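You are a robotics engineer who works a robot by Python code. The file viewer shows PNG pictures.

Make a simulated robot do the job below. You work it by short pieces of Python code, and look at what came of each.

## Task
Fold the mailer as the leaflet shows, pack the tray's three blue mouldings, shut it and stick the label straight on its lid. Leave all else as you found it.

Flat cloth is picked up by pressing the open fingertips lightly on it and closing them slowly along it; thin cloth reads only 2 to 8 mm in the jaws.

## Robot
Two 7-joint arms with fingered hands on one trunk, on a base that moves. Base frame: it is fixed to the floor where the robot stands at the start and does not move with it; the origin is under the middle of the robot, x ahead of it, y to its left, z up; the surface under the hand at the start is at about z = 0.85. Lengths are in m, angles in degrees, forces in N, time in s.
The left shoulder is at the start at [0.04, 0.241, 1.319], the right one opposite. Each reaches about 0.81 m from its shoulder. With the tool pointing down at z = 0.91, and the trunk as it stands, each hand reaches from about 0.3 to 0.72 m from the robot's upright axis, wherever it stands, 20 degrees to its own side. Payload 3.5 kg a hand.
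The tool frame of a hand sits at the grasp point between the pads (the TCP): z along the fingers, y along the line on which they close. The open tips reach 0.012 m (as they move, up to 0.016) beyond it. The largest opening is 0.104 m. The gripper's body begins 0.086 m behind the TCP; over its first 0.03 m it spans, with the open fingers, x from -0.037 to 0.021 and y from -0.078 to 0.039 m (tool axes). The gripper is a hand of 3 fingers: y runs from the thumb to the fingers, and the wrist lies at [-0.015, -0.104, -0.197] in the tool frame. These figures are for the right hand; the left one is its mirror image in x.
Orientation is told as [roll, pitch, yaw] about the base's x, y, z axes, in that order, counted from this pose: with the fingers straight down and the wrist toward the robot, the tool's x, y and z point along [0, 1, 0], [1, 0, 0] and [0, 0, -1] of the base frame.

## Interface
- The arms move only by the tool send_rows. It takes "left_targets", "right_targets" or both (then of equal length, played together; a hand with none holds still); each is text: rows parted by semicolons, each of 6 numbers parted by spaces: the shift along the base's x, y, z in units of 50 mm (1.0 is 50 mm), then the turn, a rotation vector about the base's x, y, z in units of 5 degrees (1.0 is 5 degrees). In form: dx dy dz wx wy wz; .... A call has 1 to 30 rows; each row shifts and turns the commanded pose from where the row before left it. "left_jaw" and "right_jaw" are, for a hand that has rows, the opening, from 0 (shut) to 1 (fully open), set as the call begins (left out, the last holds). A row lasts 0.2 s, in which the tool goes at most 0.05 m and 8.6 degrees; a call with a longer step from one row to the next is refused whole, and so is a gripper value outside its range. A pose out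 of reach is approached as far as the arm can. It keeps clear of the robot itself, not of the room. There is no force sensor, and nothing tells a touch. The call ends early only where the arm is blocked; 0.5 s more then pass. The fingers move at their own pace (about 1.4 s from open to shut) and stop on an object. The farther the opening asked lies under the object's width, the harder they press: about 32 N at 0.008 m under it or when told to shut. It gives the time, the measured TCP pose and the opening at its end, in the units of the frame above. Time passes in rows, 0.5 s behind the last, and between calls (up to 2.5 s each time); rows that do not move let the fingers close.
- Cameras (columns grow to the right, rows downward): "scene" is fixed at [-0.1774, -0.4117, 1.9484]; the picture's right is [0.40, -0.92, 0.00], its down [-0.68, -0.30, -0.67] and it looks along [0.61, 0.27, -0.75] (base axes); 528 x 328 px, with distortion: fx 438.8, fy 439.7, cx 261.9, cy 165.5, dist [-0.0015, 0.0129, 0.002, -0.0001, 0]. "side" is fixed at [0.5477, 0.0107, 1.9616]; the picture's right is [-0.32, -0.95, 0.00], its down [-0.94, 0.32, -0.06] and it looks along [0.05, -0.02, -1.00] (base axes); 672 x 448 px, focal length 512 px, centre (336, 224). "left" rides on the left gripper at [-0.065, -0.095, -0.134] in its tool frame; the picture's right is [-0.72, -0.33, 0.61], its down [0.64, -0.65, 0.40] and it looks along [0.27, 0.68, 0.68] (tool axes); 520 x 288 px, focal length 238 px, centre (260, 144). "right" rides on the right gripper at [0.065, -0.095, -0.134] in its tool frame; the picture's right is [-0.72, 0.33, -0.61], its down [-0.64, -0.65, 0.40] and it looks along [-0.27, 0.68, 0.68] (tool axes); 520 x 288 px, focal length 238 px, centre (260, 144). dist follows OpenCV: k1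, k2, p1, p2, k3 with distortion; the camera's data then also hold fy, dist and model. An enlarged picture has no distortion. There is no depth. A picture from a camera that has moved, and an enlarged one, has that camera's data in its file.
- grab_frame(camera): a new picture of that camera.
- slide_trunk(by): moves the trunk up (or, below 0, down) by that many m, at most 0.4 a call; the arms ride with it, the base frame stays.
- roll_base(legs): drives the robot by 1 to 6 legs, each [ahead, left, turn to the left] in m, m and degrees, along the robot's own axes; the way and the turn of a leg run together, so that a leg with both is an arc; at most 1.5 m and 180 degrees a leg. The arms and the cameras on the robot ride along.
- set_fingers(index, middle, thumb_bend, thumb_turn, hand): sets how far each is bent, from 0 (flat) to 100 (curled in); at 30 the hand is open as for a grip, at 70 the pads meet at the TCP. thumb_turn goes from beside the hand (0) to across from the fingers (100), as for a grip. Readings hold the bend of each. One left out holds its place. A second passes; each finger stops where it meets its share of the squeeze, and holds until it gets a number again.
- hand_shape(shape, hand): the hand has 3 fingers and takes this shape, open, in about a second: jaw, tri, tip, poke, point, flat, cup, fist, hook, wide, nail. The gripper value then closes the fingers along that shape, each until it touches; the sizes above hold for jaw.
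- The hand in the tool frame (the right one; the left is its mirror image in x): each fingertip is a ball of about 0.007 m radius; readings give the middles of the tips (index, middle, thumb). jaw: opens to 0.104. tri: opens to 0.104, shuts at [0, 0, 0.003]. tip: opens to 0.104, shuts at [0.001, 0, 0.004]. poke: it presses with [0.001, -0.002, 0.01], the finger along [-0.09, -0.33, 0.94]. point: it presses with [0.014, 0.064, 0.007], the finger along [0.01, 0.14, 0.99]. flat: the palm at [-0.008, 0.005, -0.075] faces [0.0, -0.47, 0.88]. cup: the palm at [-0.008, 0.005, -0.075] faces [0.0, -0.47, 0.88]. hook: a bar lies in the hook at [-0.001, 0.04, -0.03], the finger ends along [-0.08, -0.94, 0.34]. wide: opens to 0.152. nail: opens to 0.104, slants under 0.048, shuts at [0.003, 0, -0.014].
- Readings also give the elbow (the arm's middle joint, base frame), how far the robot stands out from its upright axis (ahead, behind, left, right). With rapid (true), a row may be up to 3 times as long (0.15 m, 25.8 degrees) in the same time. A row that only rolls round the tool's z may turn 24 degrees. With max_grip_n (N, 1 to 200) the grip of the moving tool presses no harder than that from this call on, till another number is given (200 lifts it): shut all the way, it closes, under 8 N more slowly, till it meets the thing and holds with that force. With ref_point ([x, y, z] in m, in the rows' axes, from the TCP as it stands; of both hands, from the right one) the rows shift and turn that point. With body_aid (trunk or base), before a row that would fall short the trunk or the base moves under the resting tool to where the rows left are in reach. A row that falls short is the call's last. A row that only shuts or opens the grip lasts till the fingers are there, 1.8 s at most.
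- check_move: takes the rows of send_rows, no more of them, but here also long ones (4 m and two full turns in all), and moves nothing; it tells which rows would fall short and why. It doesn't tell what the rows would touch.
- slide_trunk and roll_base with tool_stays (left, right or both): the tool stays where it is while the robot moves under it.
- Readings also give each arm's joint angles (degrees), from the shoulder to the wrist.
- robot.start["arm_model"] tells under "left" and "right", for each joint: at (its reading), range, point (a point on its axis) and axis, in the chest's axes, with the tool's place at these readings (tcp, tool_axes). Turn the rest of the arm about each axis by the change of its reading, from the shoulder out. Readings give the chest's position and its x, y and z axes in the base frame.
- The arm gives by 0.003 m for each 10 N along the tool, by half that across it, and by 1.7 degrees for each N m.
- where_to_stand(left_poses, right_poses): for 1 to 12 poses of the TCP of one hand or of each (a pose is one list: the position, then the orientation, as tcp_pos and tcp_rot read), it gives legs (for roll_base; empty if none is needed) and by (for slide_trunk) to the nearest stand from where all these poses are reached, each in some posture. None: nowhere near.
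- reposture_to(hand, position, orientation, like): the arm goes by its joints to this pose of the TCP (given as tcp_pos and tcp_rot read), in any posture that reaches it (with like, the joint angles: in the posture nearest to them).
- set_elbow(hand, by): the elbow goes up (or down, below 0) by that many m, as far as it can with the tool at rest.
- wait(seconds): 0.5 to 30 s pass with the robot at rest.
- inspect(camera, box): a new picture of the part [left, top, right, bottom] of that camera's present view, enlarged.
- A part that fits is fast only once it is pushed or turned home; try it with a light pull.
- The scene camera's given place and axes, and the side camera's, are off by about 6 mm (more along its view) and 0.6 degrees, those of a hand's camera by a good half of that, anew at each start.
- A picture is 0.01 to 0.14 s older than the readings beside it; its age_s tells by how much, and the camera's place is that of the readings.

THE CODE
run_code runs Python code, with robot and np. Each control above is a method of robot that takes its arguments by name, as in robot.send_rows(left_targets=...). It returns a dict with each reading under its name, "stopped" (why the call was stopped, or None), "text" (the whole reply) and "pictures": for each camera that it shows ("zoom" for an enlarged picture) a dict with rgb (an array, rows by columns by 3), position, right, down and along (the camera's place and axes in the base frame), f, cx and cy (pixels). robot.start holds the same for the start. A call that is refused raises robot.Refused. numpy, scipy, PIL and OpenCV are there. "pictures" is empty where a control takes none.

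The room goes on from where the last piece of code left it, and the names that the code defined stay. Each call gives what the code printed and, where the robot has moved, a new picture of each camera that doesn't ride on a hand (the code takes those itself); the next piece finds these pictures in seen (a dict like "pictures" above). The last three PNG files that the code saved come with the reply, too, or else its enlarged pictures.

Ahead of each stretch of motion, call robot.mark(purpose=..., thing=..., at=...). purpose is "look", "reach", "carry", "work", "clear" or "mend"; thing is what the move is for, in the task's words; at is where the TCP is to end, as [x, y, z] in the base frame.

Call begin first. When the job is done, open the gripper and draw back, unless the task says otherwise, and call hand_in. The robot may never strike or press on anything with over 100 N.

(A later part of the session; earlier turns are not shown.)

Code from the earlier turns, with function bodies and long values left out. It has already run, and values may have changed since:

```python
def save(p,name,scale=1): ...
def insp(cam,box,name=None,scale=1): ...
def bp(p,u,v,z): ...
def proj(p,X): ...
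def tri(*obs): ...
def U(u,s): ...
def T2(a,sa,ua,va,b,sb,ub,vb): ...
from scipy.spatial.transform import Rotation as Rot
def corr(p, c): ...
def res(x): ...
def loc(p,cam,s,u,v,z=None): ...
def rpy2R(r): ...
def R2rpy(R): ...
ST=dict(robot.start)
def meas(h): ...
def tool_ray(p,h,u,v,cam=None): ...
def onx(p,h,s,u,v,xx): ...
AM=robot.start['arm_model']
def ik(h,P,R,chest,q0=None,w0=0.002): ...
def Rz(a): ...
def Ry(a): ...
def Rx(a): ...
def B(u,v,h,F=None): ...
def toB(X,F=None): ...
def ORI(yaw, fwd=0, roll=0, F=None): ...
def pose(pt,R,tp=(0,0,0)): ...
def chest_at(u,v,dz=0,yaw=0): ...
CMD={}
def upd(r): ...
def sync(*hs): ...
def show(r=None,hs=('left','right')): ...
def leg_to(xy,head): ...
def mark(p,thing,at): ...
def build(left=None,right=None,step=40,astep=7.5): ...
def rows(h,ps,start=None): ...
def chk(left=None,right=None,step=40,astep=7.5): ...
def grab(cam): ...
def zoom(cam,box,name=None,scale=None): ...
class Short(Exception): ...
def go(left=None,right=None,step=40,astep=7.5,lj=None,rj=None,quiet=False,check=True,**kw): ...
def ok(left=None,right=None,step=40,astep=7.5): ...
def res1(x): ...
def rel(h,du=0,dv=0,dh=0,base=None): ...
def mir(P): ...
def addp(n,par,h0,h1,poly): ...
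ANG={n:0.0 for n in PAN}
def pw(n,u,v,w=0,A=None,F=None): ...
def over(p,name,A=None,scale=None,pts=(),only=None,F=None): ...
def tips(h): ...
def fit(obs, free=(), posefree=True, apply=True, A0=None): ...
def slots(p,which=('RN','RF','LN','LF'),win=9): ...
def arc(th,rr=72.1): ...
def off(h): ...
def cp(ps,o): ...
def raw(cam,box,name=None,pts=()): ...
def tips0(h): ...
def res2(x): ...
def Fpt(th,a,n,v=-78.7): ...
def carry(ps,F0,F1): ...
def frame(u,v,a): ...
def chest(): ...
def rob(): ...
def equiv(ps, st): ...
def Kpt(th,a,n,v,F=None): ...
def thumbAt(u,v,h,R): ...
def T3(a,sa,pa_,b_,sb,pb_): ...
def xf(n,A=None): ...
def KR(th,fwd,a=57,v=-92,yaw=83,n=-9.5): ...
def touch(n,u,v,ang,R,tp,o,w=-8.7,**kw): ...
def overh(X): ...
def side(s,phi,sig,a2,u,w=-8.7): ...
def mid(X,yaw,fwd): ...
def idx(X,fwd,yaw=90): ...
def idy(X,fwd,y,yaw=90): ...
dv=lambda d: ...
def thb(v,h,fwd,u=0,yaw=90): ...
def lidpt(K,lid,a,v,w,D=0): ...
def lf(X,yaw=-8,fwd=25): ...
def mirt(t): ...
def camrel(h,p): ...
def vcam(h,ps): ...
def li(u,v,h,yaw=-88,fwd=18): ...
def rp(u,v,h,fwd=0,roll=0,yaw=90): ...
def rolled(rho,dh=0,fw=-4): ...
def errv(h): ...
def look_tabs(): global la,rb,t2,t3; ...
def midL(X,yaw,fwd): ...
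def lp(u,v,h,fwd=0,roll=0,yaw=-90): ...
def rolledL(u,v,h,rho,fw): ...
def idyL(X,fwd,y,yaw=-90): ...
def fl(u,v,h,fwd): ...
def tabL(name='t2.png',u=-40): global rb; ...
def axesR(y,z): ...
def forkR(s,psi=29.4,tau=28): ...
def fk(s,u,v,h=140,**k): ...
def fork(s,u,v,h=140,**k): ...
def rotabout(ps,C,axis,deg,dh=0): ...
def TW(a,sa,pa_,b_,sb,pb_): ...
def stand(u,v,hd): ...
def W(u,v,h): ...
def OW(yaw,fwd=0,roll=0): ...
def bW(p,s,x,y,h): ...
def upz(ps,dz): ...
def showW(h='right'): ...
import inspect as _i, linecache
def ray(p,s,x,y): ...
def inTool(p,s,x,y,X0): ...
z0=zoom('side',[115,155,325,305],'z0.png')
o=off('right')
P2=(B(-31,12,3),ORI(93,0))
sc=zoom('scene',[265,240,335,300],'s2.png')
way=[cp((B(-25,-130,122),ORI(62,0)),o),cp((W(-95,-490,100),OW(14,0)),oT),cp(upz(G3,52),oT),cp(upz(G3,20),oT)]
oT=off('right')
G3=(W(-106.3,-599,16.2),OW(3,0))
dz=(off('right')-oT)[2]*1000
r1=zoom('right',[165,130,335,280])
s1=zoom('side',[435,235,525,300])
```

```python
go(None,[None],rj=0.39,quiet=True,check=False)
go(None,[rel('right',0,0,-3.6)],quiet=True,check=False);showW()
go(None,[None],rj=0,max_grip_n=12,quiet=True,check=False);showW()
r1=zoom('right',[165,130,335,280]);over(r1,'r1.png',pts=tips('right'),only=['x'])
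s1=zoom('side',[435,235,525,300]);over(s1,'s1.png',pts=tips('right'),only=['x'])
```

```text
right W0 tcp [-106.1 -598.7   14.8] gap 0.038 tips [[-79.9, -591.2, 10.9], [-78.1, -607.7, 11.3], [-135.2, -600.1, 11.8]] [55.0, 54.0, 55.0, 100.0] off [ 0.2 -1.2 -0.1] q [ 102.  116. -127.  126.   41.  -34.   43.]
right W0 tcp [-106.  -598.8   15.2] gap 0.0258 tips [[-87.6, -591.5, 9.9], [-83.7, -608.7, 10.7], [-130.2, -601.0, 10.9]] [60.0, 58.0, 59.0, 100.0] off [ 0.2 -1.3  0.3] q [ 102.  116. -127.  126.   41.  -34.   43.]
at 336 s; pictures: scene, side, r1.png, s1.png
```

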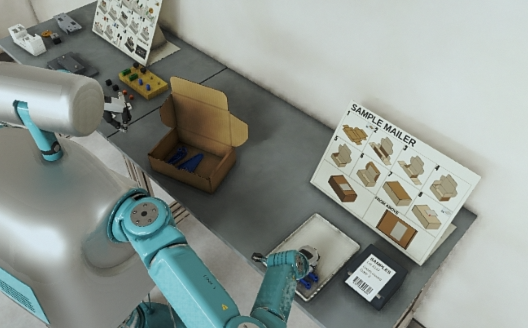

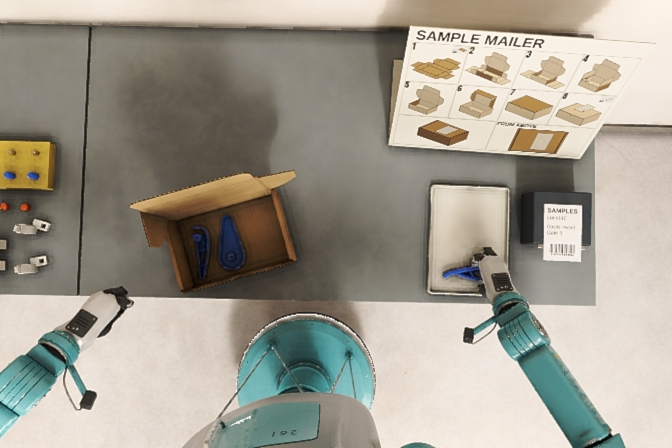

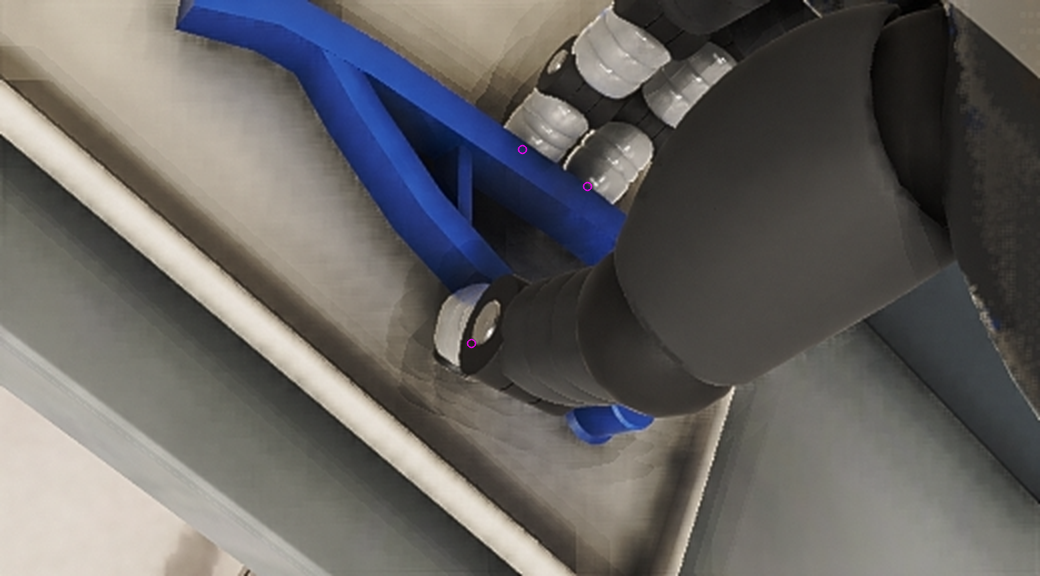

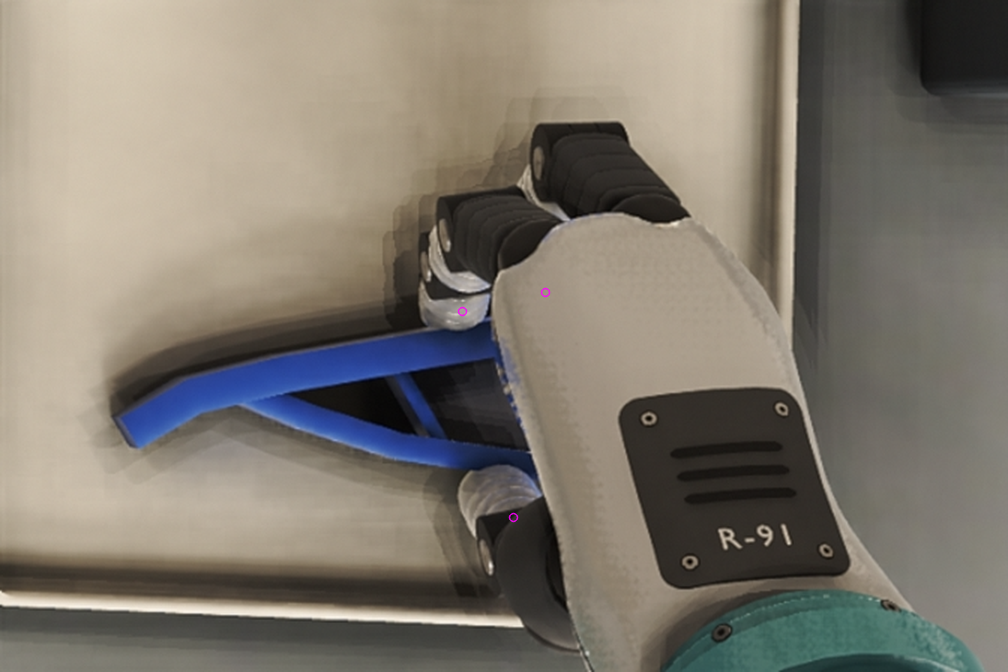

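```python
mark('carry','blue moulding (wishbone)',B(14,-48,15))
go(None,[rel('right',0,0,12),rel('right',4,0,42)],step=[12,20],quiet=True,check=False);showW()
r1=zoom('right',[145,110,345,280],'r1.png')
z0=zoom('side',[115,155,325,305]);over(z0,'z0.png',pts=[B(u,v,10) for u in(-50,-25,0,25,50) for v in(-20,-47,-75)],only=['base','F','K'])
```

```text
right W0 tcp [-102.  -595.5   56. ] gap 0.0258 tips [[-82.4, -588.4, 51.5], [-80.0, -605.2, 51.7], [-124.0, -596.2, 53.6]] [61.0, 59.0, 59.0, 100.0] off [ 1.1  0.8 -0.9] q [ 101.  118. -119.  129.   49.  -40.   37.]
Traceback (most recent call last):
  File "code179", line 4, in <module>
    z0=zoom('side',[115,155,325,305]);over(z0,'z0.png',pts=[B(u,v,10) for u in(-50,-25,0,25,50) for v in(-20,-47,-75)],only=['base','F','K'])
                                      ~~~~^^^^^^^^^^^^^^^^^^^^^^^^^^^^^^^^^^^^^^^^^^^^^^^^^^^^^^^^^^^^^^^^^^^^^^^^^^^^^^^^^^^^^^^^^^^^^^^^^^^
  File "code25", line 37, in over
    Q=[pw(n,u,v,TK/2,A,F) for u,v in poly]
       ~~^^^^^^^^^^^^^^^^
  File "code25", line 28, in pw
    def pw(n,u,v,w=0,A=None,F=None): return B(*pl(n,u,v,w,A),F)
                                               ~~^^^^^^^^^^^
TypeError: 'dict' object is not callable
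at 338 s; pictures: scene, side, r1.png
```

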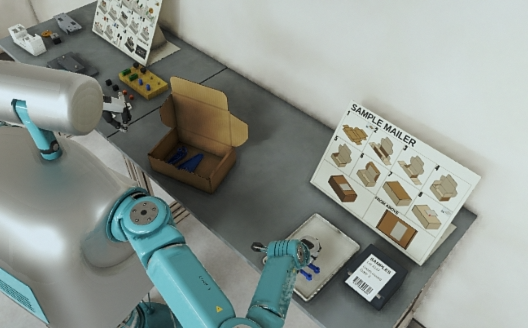

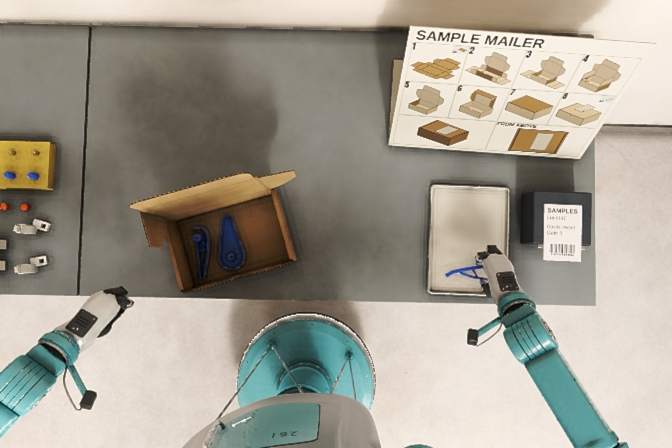

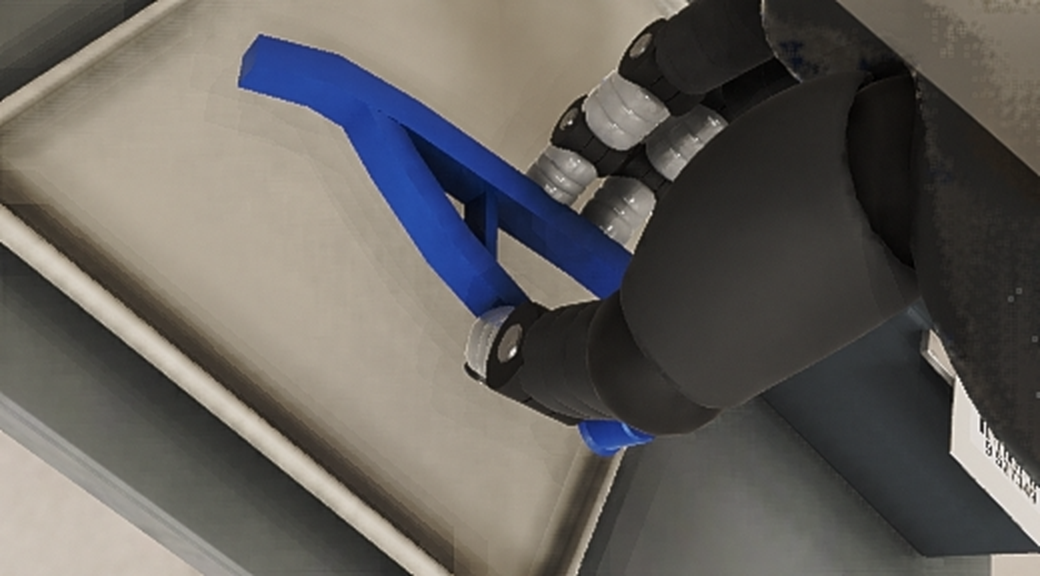

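```python
def restore(name):
    ks=sorted([k for k in linecache.cache if k.startswith('code')],key=lambda s:int(s[4:]))
    for k in ks[::-1]:
        src=linecache.cache[k][2]
        ii=[a for a,l in enumerate(src) if l.startswith('def '+name+'(')]
        if ii:
            i=ii[-1];j=i+1
            while j<len(src) and src[j].startswith(' '): j+=1
            exec(''.join(src[i:j]),globals());print('restored',name,k);return
restore('pl')
import re
defs=set()
for k in linecache.cache:
    if k.startswith('code'):
        for l in linecache.cache[k][2]:
            m=re.match(r'def (\w+)\(',l)
            if m: defs.add(m.group(1))
print('not callable:',[d for d in defs if not callable(globals().get(d))]);print(sorted(defs))
over(z0,'z0.png',pts=[B(u,v,10) for u in(-50,-25,0,25,50) for v in(-20,-47,-75)],only=['base','F','K'])
```

```text
restored pl code25
not callable: []
['B', 'Fpt', 'KR', 'Kpt', 'ORI', 'OW', 'R2rpy', 'Rx', 'Ry', 'Rz', 'T2', 'T3', 'TW', 'U', 'W', 'addp', 'arc', 'axesR', 'bW', 'bp', 'build', 'camrel', 'carry', 'chest', 'chest_at', 'chk', 'corr', 'cp', 'equiv', 'errv', 'fit', 'fk', 'fl', 'fork', 'forkR', 'frame', 'go', 'grab', 'idx', 'idy', 'idyL', 'ik', 'inTool', 'insp', 'leg_to', 'lf', 'li', 'lidpt', 'loc', 'look_tabs', 'lp', 'mark', 'meas', 'mid', 'midL', 'mir', 'mirt', 'off', 'ok', 'onx', 'over', 'overh', 'pl', 'pose', 'proj', 'pw', 'raw', 'ray', 'rel', 'res', 'res1', 'res2', 'restore', 'rob', 'rolled', 'rolledL', 'rotabout', 'rows', 'rp', 'rpy2R', 'save', 'show', 'showW', 'side', 'slots', 'stand', 'sync', 'tabL', 'thb', 'thumbAt', 'tips', 'tips0', 'toB', 'tool_ray', 'touch', 'tri', 'upd', 'upz', 'vcam', 'xf', 'zoom']
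at 338 s; pictures: z0.png
```

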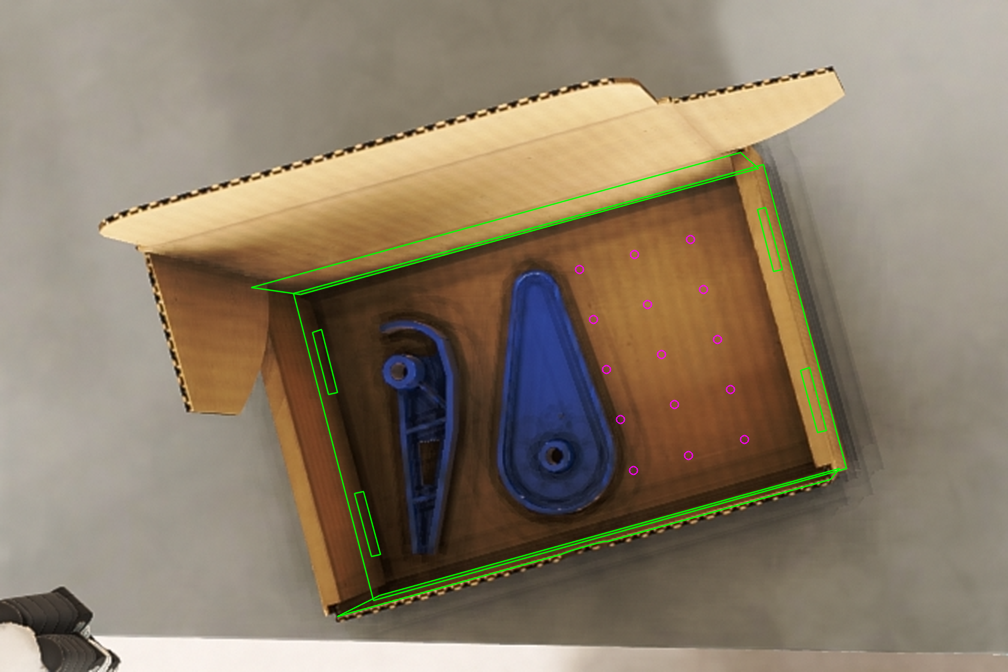

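```python
o=off('right')
P3=(B(13,-53,16),ORI(89,-6))
Cw=[(W(-95,-560,95),OW(8,0)),(B(-35,-290,128),ORI(38,0)),(B(-8,-130,125),ORI(74,-3)),(B(10,-58,110),ORI(88,-6)),upz(P3,60),upz(P3,28)]
print(ok(None,Cw+[P3]))
go(None,[cp(p_,o) for p_ in Cw],step=[35,46,46,40,30,22],astep=8,check=False);showW()
r1=grab('right');save(r1,'r1.png',2)
z0=zoom('side',[115,155,325,305],'z0.png')
```

```text
['every row is in reach']
right tcp [ 11.7 -53.4  45.2] gap 0.0251  err(meas-cmd) [-0.3  0.4  0.3] mm 0.1 deg q [  89   22 -101   77  109  -52  -46]
    tips [[6.0, -35.6, 39.2], [22.3, -33.0, 39.6], [11.6, -76.3, 44.4]] [61.0, 60.0, 59.0, 100.0]
right W0 tcp [  -6.1 -120.2   45.2] gap 0.0251 tips [[-16.3, -104.4, 39.2], [-1.4, -97.6, 39.6], [-0.2, -142.3, 44.4]] [61.0, 60.0, 59.0, 100.0] off [-0.2  0.5  0.3] q [  89.   22. -101.   77.  109.  -52.  -46.]
at 345 s; pictures: scene, side, r1.png, z0.png
```

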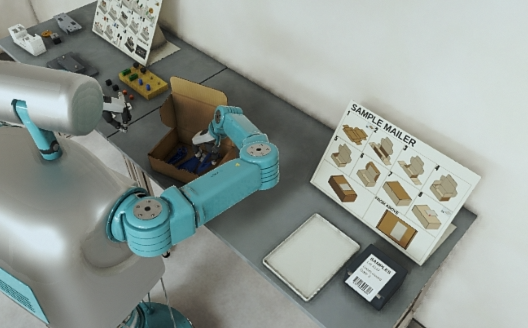

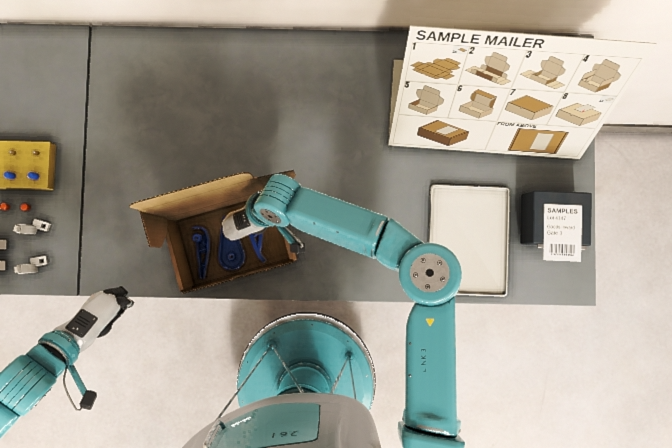

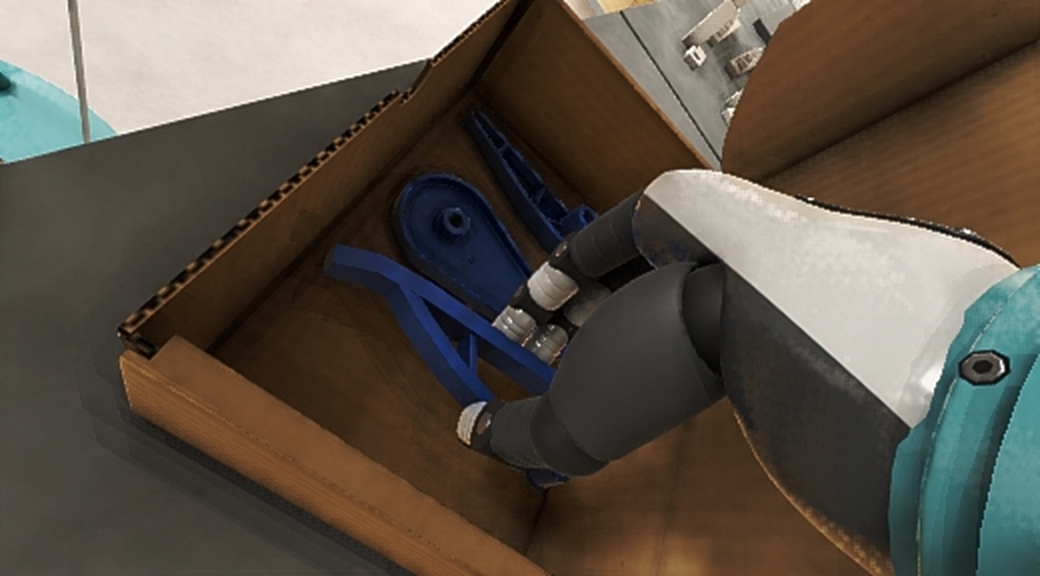

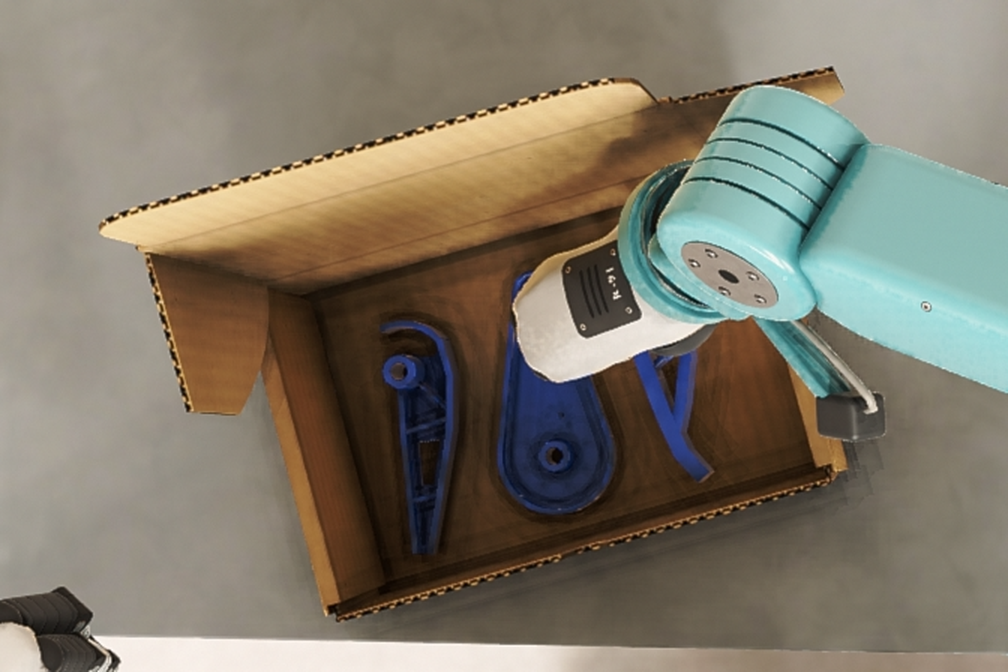

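```python
o=off('right')
P3=(B(12.5,-53.5,16.8),ORI(89,-6))
go(None,[cp(upz(P3,10),o),cp(P3,o)],step=[16,7],check=False,quiet=True);showW()
mark('clear','blue moulding (wishbone)',B(0,-56,110))
go(None,[None],rj=0.38,quiet=True,check=False)
go(None,[cp(upz(P3,22),o),cp((B(5,-54,105),ORI(86,-4)),o)],step=[14,40],check=False);
r1=grab('right');save(r1,'r1.png',2)
z0=zoom('side',[115,155,325,305],'z0.png')
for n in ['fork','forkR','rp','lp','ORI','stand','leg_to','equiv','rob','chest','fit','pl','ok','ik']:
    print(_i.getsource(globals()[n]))
```

```text
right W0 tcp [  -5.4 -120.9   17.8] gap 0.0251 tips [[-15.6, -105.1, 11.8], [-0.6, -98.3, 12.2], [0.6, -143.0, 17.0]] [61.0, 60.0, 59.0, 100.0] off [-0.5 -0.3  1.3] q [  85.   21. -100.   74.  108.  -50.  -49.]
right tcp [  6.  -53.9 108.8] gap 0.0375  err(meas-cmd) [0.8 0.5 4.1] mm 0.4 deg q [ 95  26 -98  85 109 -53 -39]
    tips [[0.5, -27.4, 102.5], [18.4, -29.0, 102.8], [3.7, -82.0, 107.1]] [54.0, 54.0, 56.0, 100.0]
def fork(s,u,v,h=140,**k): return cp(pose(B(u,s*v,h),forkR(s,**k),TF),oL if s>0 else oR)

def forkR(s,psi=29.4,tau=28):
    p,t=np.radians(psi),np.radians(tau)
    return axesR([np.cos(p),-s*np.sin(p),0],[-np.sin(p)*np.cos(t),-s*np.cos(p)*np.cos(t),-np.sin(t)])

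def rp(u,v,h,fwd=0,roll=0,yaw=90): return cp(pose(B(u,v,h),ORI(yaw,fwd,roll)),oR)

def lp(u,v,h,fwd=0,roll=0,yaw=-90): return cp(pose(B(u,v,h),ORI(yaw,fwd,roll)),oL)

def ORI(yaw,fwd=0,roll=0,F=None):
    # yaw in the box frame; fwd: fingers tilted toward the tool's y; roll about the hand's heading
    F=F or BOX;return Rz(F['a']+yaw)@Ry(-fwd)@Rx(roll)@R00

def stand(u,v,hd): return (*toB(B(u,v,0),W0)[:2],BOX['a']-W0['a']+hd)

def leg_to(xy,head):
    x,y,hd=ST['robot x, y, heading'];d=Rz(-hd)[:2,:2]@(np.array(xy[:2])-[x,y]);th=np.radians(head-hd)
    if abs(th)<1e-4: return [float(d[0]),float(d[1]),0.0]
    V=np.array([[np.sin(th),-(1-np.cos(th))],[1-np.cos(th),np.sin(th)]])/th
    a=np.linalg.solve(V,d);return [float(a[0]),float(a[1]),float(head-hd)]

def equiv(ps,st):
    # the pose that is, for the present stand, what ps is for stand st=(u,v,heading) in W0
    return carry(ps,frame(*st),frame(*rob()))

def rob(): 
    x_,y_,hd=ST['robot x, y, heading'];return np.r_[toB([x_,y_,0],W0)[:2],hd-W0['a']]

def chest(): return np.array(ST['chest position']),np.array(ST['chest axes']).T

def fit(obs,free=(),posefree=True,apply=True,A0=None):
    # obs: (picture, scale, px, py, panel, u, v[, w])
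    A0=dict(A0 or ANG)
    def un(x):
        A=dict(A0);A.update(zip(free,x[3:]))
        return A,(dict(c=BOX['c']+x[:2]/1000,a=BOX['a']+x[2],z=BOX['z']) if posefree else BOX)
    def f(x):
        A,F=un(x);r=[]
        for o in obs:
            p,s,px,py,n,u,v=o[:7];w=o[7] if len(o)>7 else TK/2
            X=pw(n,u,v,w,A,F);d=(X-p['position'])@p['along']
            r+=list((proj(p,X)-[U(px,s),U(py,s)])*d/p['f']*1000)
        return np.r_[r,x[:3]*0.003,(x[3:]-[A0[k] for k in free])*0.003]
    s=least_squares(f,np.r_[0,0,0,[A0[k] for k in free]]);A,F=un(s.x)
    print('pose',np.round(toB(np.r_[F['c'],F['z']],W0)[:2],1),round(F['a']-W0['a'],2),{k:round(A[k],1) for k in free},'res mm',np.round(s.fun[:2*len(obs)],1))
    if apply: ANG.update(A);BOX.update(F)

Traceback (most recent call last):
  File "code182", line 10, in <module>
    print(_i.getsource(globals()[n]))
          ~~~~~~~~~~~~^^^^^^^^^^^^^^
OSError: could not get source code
at 352 s; pictures: scene, side, r1.png, z0.png
```

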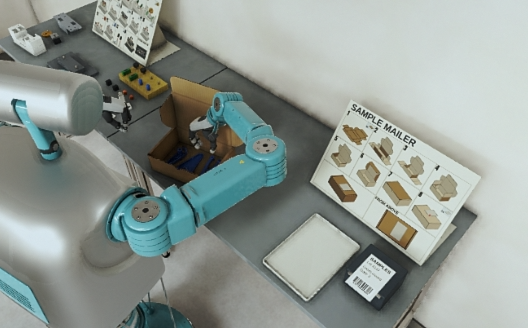

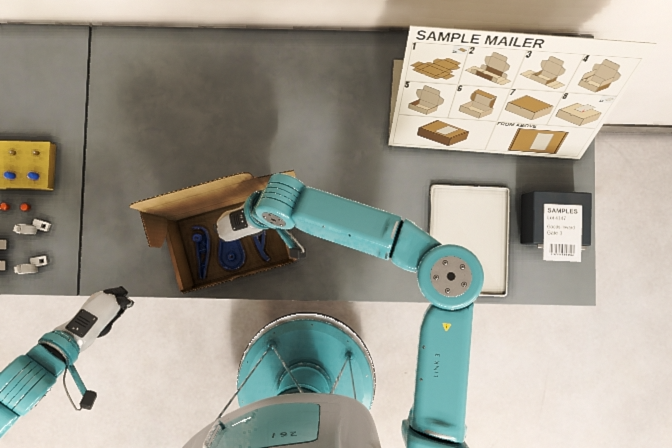

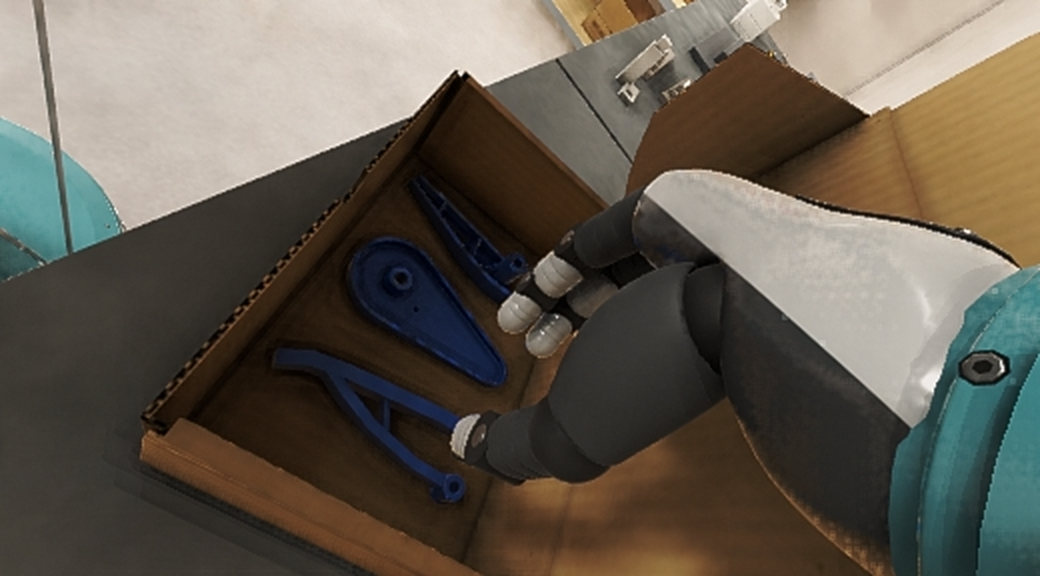

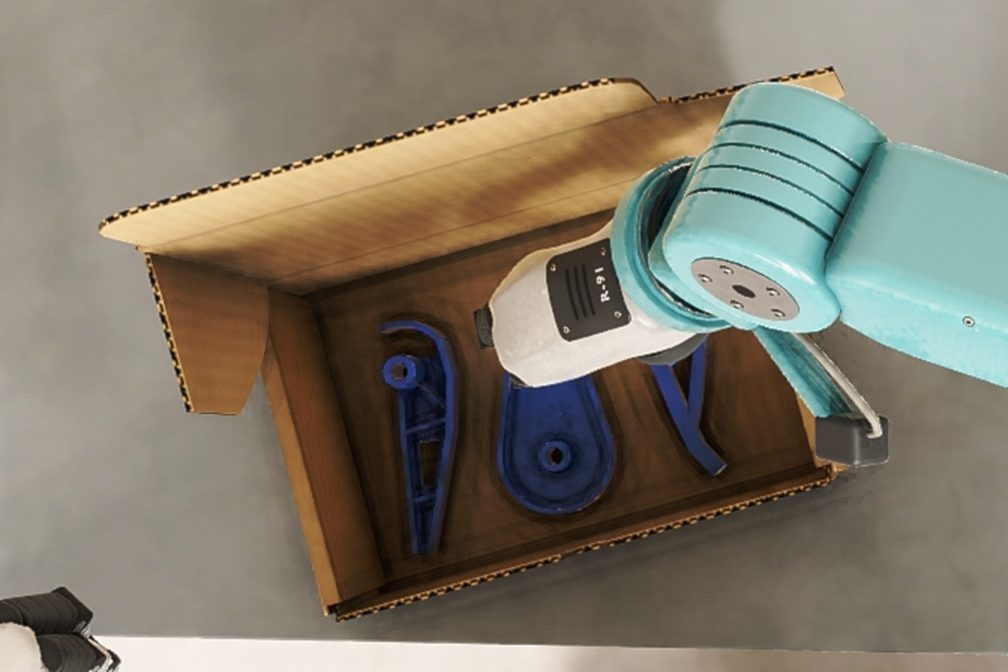

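```python
TF=(0,-0.0275,0.003);oR=np.array([0.0005,0.0,0.0005]);oL=np.array([0,0.001,0.001])
Ap=[(B(5,-110,135),ORI(72,4,8)),fork(-1,12,226,138,psi=45,tau=58),fork(-1,62,222,140,psi=24,tau=40),fork(-1,100,195,140,psi=14,tau=32),fork(-1,99,160,140,psi=16,tau=32)]
Fo=[fork(-1,u,v,140,psi=p_,tau=t_) for u,v,p_,t_ in((61,159,22,30),(45,154.5,26,29),(37,145,29.4,28),(37,130,29.4,28),(38,115,29.4,28),(39,101,29.4,28),(39,87,29.4,28))]
Hl=(B(-8,9,17),ORI(-50,8))
Lw=[None,(B(-60,130,135),ORI(-47,6)),(B(-25,35,110),ORI(-50,8)),cp(upz(Hl,50),oL),cp(upz(Hl,14),oL)]
print(ok(Lw,Ap+Fo))
q=ST['right_joint angles']
for p_ in Ap+Fo[::3]:
    q,e,el=ik('right',*p_,chest(),q);print(np.round(q),round(e,2),'wrist',np.round(toB(p_[0]+p_[1]@np.array([-.015,-.104,-.197]))),'cam',np.round(toB(vcam('right',p_)['position'])),'idx',np.round(toB(p_[0]+p_[1]@np.array([.006,.027,.004]))),'elbow',np.round(toB(el)))
print(AM['right']['range']);print(np.round(Rot.from_matrix(Ap[0][1].T@Ap[1][1]).magnitude()*57.3),np.round(Rot.from_matrix(CMD['right'][1].T@Ap[1][1]).magnitude()*57.3))
```

```text
['every row is in reach']
[ 93.  39. -94.  89. 117. -51. -34.] 0.0 wrist [   9. -235.  320.] cam [ -72. -200.  273.] idx [  7. -82. 134.] elbow [-200. -418.  353.]
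[ 89.  46. -91.  71. 132. -61. -27.] 0.0 wrist [  41. -364.  299.] cam [ -26. -290.  291.] idx [  46. -184.  140.] elbow [-224. -444.  339.]
[ 82.  42. -86.  56. 144. -57. -19.] 0.0 wrist [  58. -402.  257.] cam [  22. -311.  280.] idx [ 109. -196.  143.] elbow [-216. -428.  311.]
[ 79.  37. -83.  51. 149. -51. -16.] 0.0 wrist [  68. -386.  233.] cam [  50. -294.  269.] idx [ 151. -178.  144.] elbow [-204. -408.  295.]
[ 79.  34. -84.  52. 148. -48. -14.] 0.0 wrist [  74. -352.  233.] cam [  52. -261.  269.] idx [ 150. -141.  144.] elbow [-196. -395.  294.]
[ 78.  38. -84.  59. 149. -51. -16.] 0.0 wrist [  57. -355.  227.] cam [  27. -268.  266.] idx [ 110. -135.  144.] elbow [-210. -413.  290.]
[ 77.  36. -83.  60. 150. -56. -18.] 0.0 wrist [  60. -328.  220.] cam [  19. -247.  263.] idx [  82. -100.  144.] elbow [-203. -401.  285.]
[ 77.  32. -85.  62. 149. -50. -15.] 0.0 wrist [  62. -285.  220.] cam [  21. -204.  263.] idx [ 84. -57. 144.] elbow [-192. -384.  283.]
[[-66.0, 170.0], [-23.0, 147.0], [-147.0, 147.0], [2.0, 144.0], [-164.0, 164.0], [-115.0, 115.0], [-172.0, 172.0]]
36.0 53.0
at 354 s; pictures: scene, side
```

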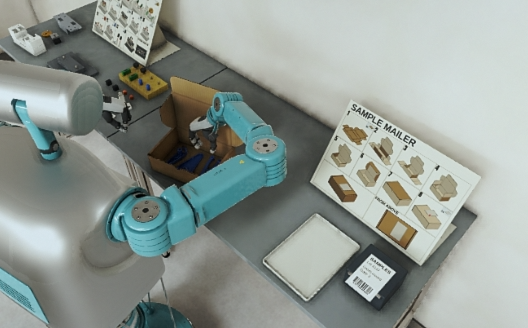

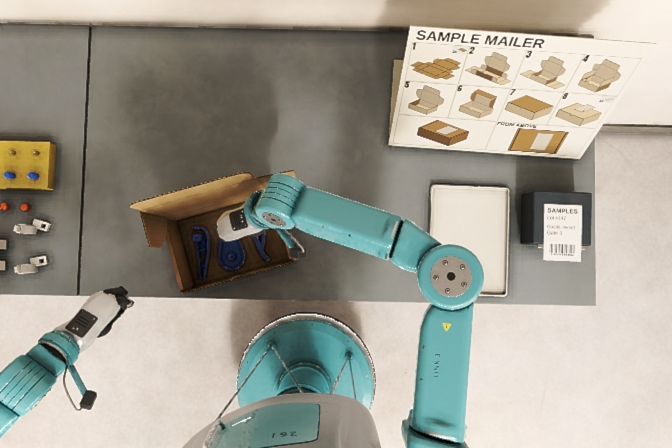

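```python
TF=(0,-0.029,0.003)
Ap=[(B(5,-110,135),ORI(72,4,8)),fork(-1,12,226,138,psi=45,tau=58),fork(-1,62,224,140,psi=24,tau=40),fork(-1,100,197,140,psi=15,tau=32),fork(-1,99,160,140,psi=17,tau=32)]
mark('reach','mailer right dust flap',Ap[-1][0])
go(Lw,Ap,step=[35,45,40,32,22],astep=8.5,rj=0.415,max_grip_n=200,check=False)
z0=zoom('side',[115,140,355,310]);over(z0,'z0.png',pts=tips('right')+tips('left'),only=('lid','DR','F','base'))
ra=grab('right');over(ra,'r.png',pts=tips('right'),only=('lid','DR'))
la=grab('left');over(la,'l.png',pts=tips('left'),only=('F',))
```

```text
left tcp [-4.7  7.4 31.5] gap 0.0002  err(meas-cmd) [ 3.2 -0.6  1.5] mm 0.2 deg q [ 48  28 -59 107  38 -60  17]
    tips [[-7.3, -2.4, 27.4], [-0.5, 13.6, 28.8], [-6.0, 5.8, 30.4]] [69.0, 73.0, 72.0, 100.0]
right tcp [ 128.2 -154.7  141.3] gap 0.0394  err(meas-cmd) [ 1.2 -0.7  0.2] mm 0.1 deg q [ 77  33 -76  50 140 -52 -12]
    tips [[152.3, -140.1, 144.2], [155.8, -148.3, 130.1], [99.8, -160.3, 139.6]] [54.0, 54.0, 55.0, 100.0]
at 360 s; pictures: scene, side, z0.png, r.png, l.png
```

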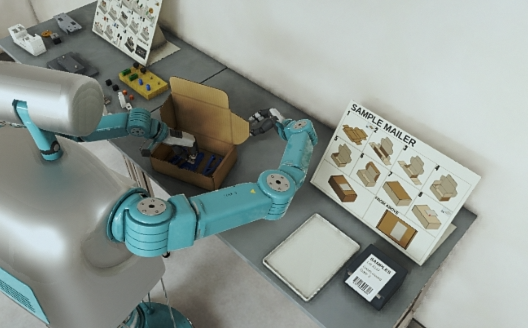

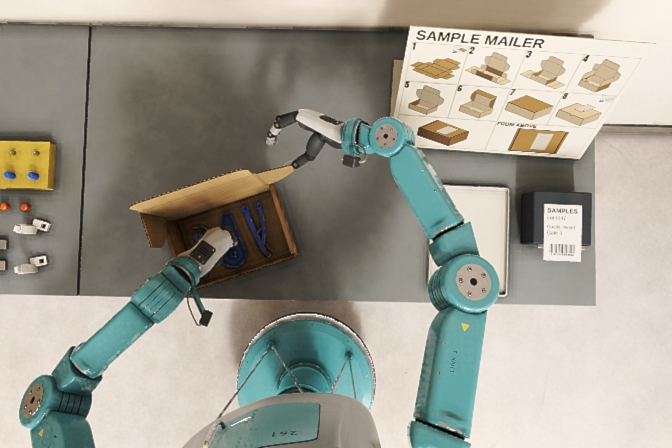

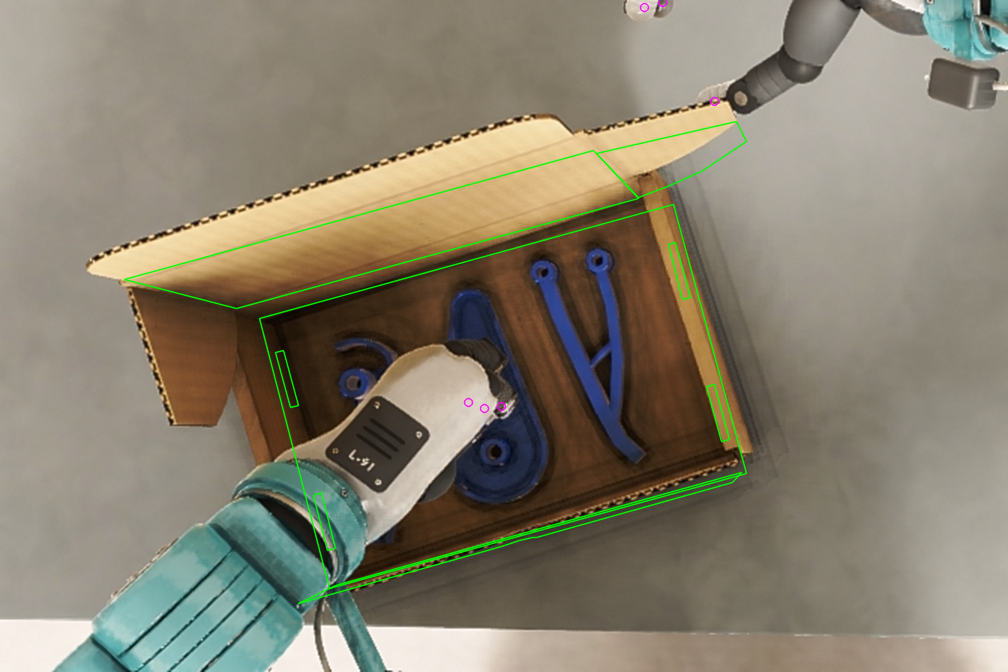

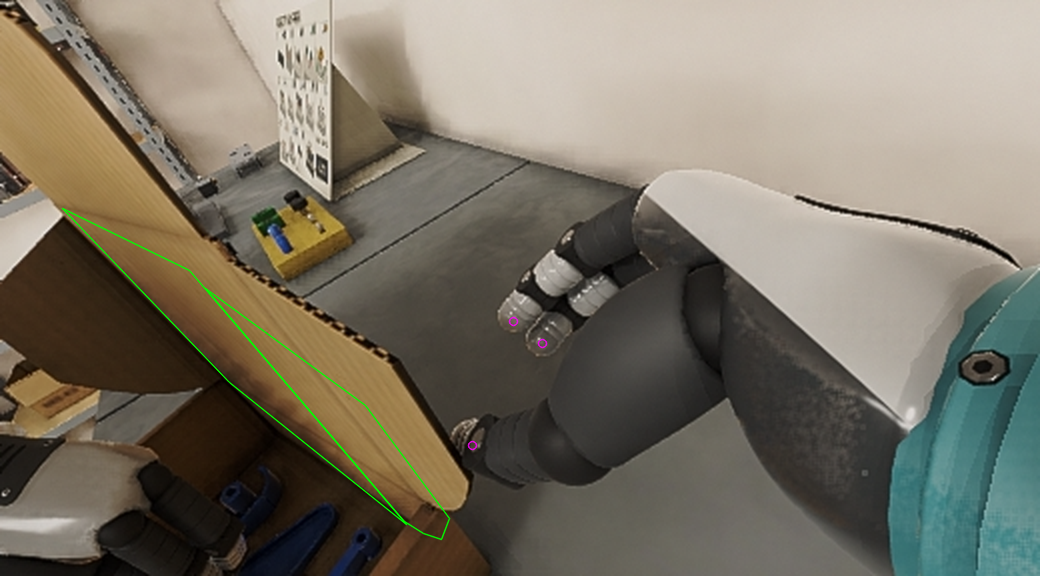

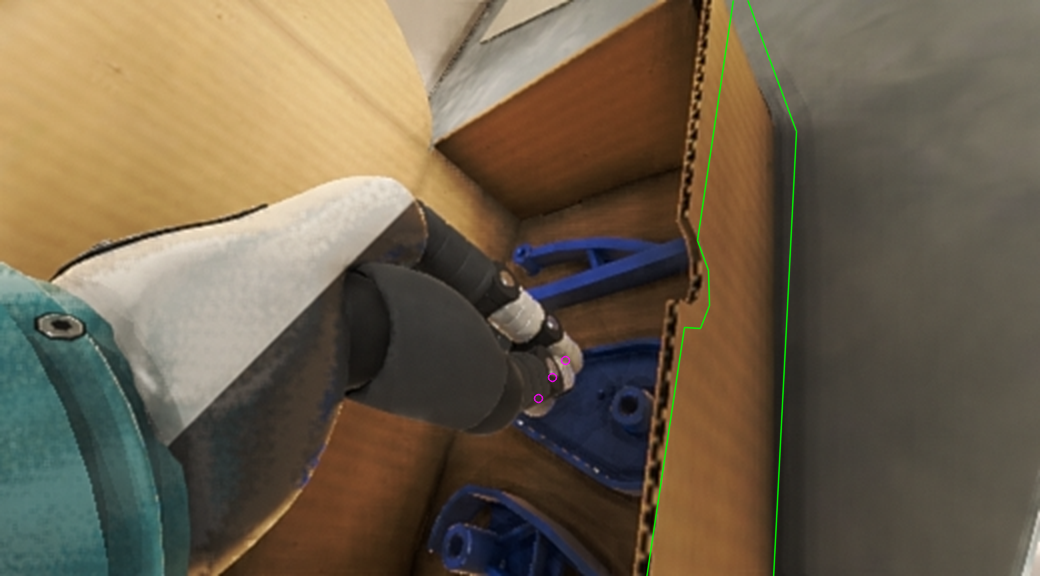

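```python
obs=[(z0,1.5,738,462,'F',-148.6,-114.7,0),(z0,1.5,740,452,'OR',-77.5,-190.8,0),(z0,1.5,174,423,'DL',269,170,0),(z0,1.5,218,425,'DL',213.8,170,0),(z0,1.5,122,283,'lid',298,106.8,0),(z0,1.5,646,172,'K',149,-114.7,0),(z0,1.5,730,100,'DR',269,-170,0),(z0,1.5,582,131,'lid',298,-106.8,0),
(la,2,772,113,'F',-76.5,-114.7,-1.2),(la,2,684,215,'F',-148.6,-11,0),(la,2,672,303,'F',-148.6,11,0),(ra,2,394,355,'DR',269,-170,0),(ra,2,467,497,'DR',213.8,-170,0),(ra,2,205,238,'lid',298,-106.8,0)]
fit(obs,('F','K','lid','DL','DR'))
over(z0,'z0.png',pts=tips('right')+tips('left'),only=('lid','DR','DL','F','base'));show()
print('flap tip',np.round(toB(pw('DR',76.5+72.5+66,-106.8-52,-1.2)),1),'boss',np.round(toB(bp(z0,U(495,1.5),U(451,1.5),0.8505+0.013)),1),'tail',np.round(toB(bp(z0,U(468,1.5),U(290,1.5),0.8505+0.01)),1))
```

```text
pose [-26.3 -73. ] 18.15 {'F': 86.7, 'K': 91.0, 'lid': -1.9, 'DL': 84.9, 'DR': 1.1} res mm [ 0.7 -0.4  3.1  0.2  0.7  0.3 -0.5  0.6  0.1 -0.3 -0.4  0.8 -1.2  0.1  1.2 -0.2  1.4  5.9 -0.1  1.3  0.5 -0.5 -0.4  4.3  0.2 -3.3  3.9  3.4]
left tcp [-8.9 10.4 31.5] gap 0.0002  err(meas-cmd) [ 3.2 -0.8  1.5] mm 0.2 deg q [ 48  28 -59 107  38 -60  17]
    tips [[-12.0, 0.8, 27.4], [-4.4, 16.4, 28.8], [-10.3, 9.0, 30.4]] [69.0, 73.0, 72.0, 100.0]
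right tcp [ 115.7 -158.   141.3] gap 0.0394  err(meas-cmd) [ 1.2 -0.8  0.2] mm 0.1 deg q [ 77  33 -76  50 140 -52 -12]
    tips [[140.5, -144.7, 144.2], [143.7, -153.1, 130.1], [87.1, -162.2, 139.6]] [54.0, 54.0, 55.0, 100.0]
flap tip [  76.1 -158.8  140.1] boss [-33.   13.8  13. ] tail [55.3  1.6 10. ]
at 360 s; pictures: z0.png
```

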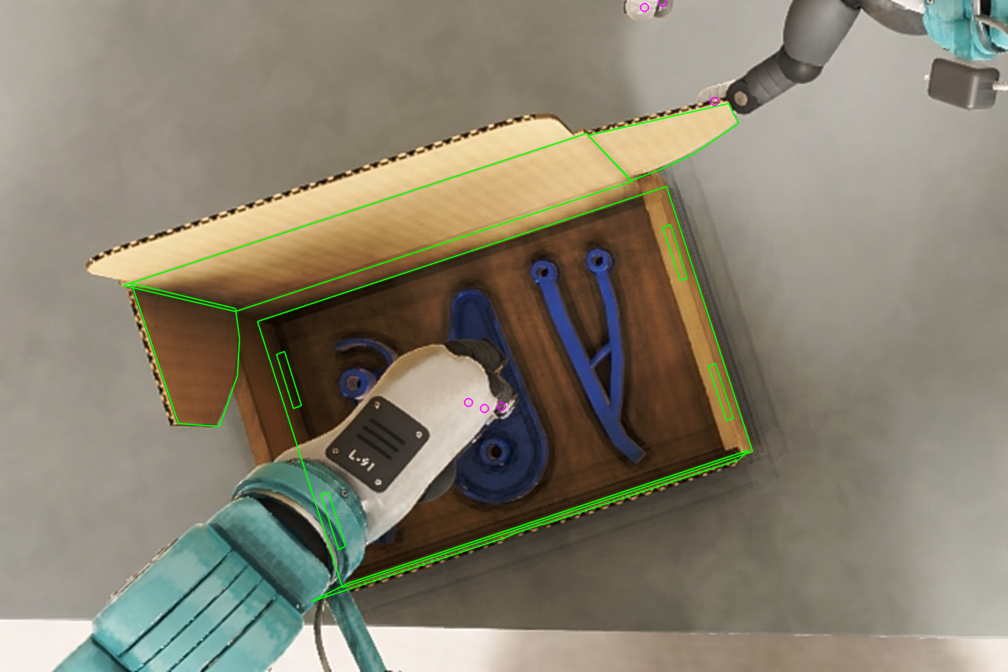

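```python
oL=off('left');oR=off('right')
Hl=(B(-7,10.5,11),ORI(-52,8))
mark('work','mailer right dust flap',B(65,-75,141))
go([cp(upz(Hl,9),oL),cp(Hl,oL)],None,step=[12,5],check=False,quiet=True);print('left err',errv('left'),np.round(toB(meas('left')[0]),1))
Fo=[fork(-1,u,v,140,psi=p_,tau=t_) for u,v,p_,t_ in((76,161,17,31),(60,159,21,30),(45,154,25,29),(37,145,28,28),(37,130,29.4,28),(38,115,29.4,28),(39,101,29.4,28),(39,87,29.4,28))]
print(ok(None,Fo))
go(None,Fo,step=20,check=False);show(None,['left'])
ANG.update(DR=125,K=89,lid=1)
z0=zoom('side',[115,140,355,310]);over(z0,'z0.png',pts=tips('right')+tips('left'),only=('lid','DR','F','base'))
ra=grab('right');over(ra,'r.png',pts=tips('right'),only=('lid','DR'))
la=grab('left');over(la,'l.png',pts=tips('left'),only=('F','DR'))
```

```text
left err (array([ 0.3, -1.8,  6.7]), array([-0.5, -0.4, -0.2])) [-9.9  9.4 16.2]
['every row is in reach']
right tcp [ 64.7 -77.4 140. ] gap 0.0427  err(meas-cmd) [ 0.3 -3.1 -1.2] mm 0.5 deg q [ 72  26 -70  53 136 -61 -13]
    tips [[85.1, -58.0, 143.5], [90.0, -64.4, 128.8], [37.3, -89.3, 138.8]] [54.0, 54.0, 52.0, 100.0]
left tcp [-9.9  9.3 16.2] gap 0.0002  err(meas-cmd) [ 0.3 -1.9  6.7] mm 0.6 deg q [ 46  28 -59 105  36 -57  17]
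    tips [[-12.9, -0.4, 12.2], [-5.5, 15.4, 13.5], [-11.3, 7.8, 15.1]] [69.0, 73.0, 71.0, 100.0]
at 365 s; pictures: scene, side, z0.png, r.png, l.png
```

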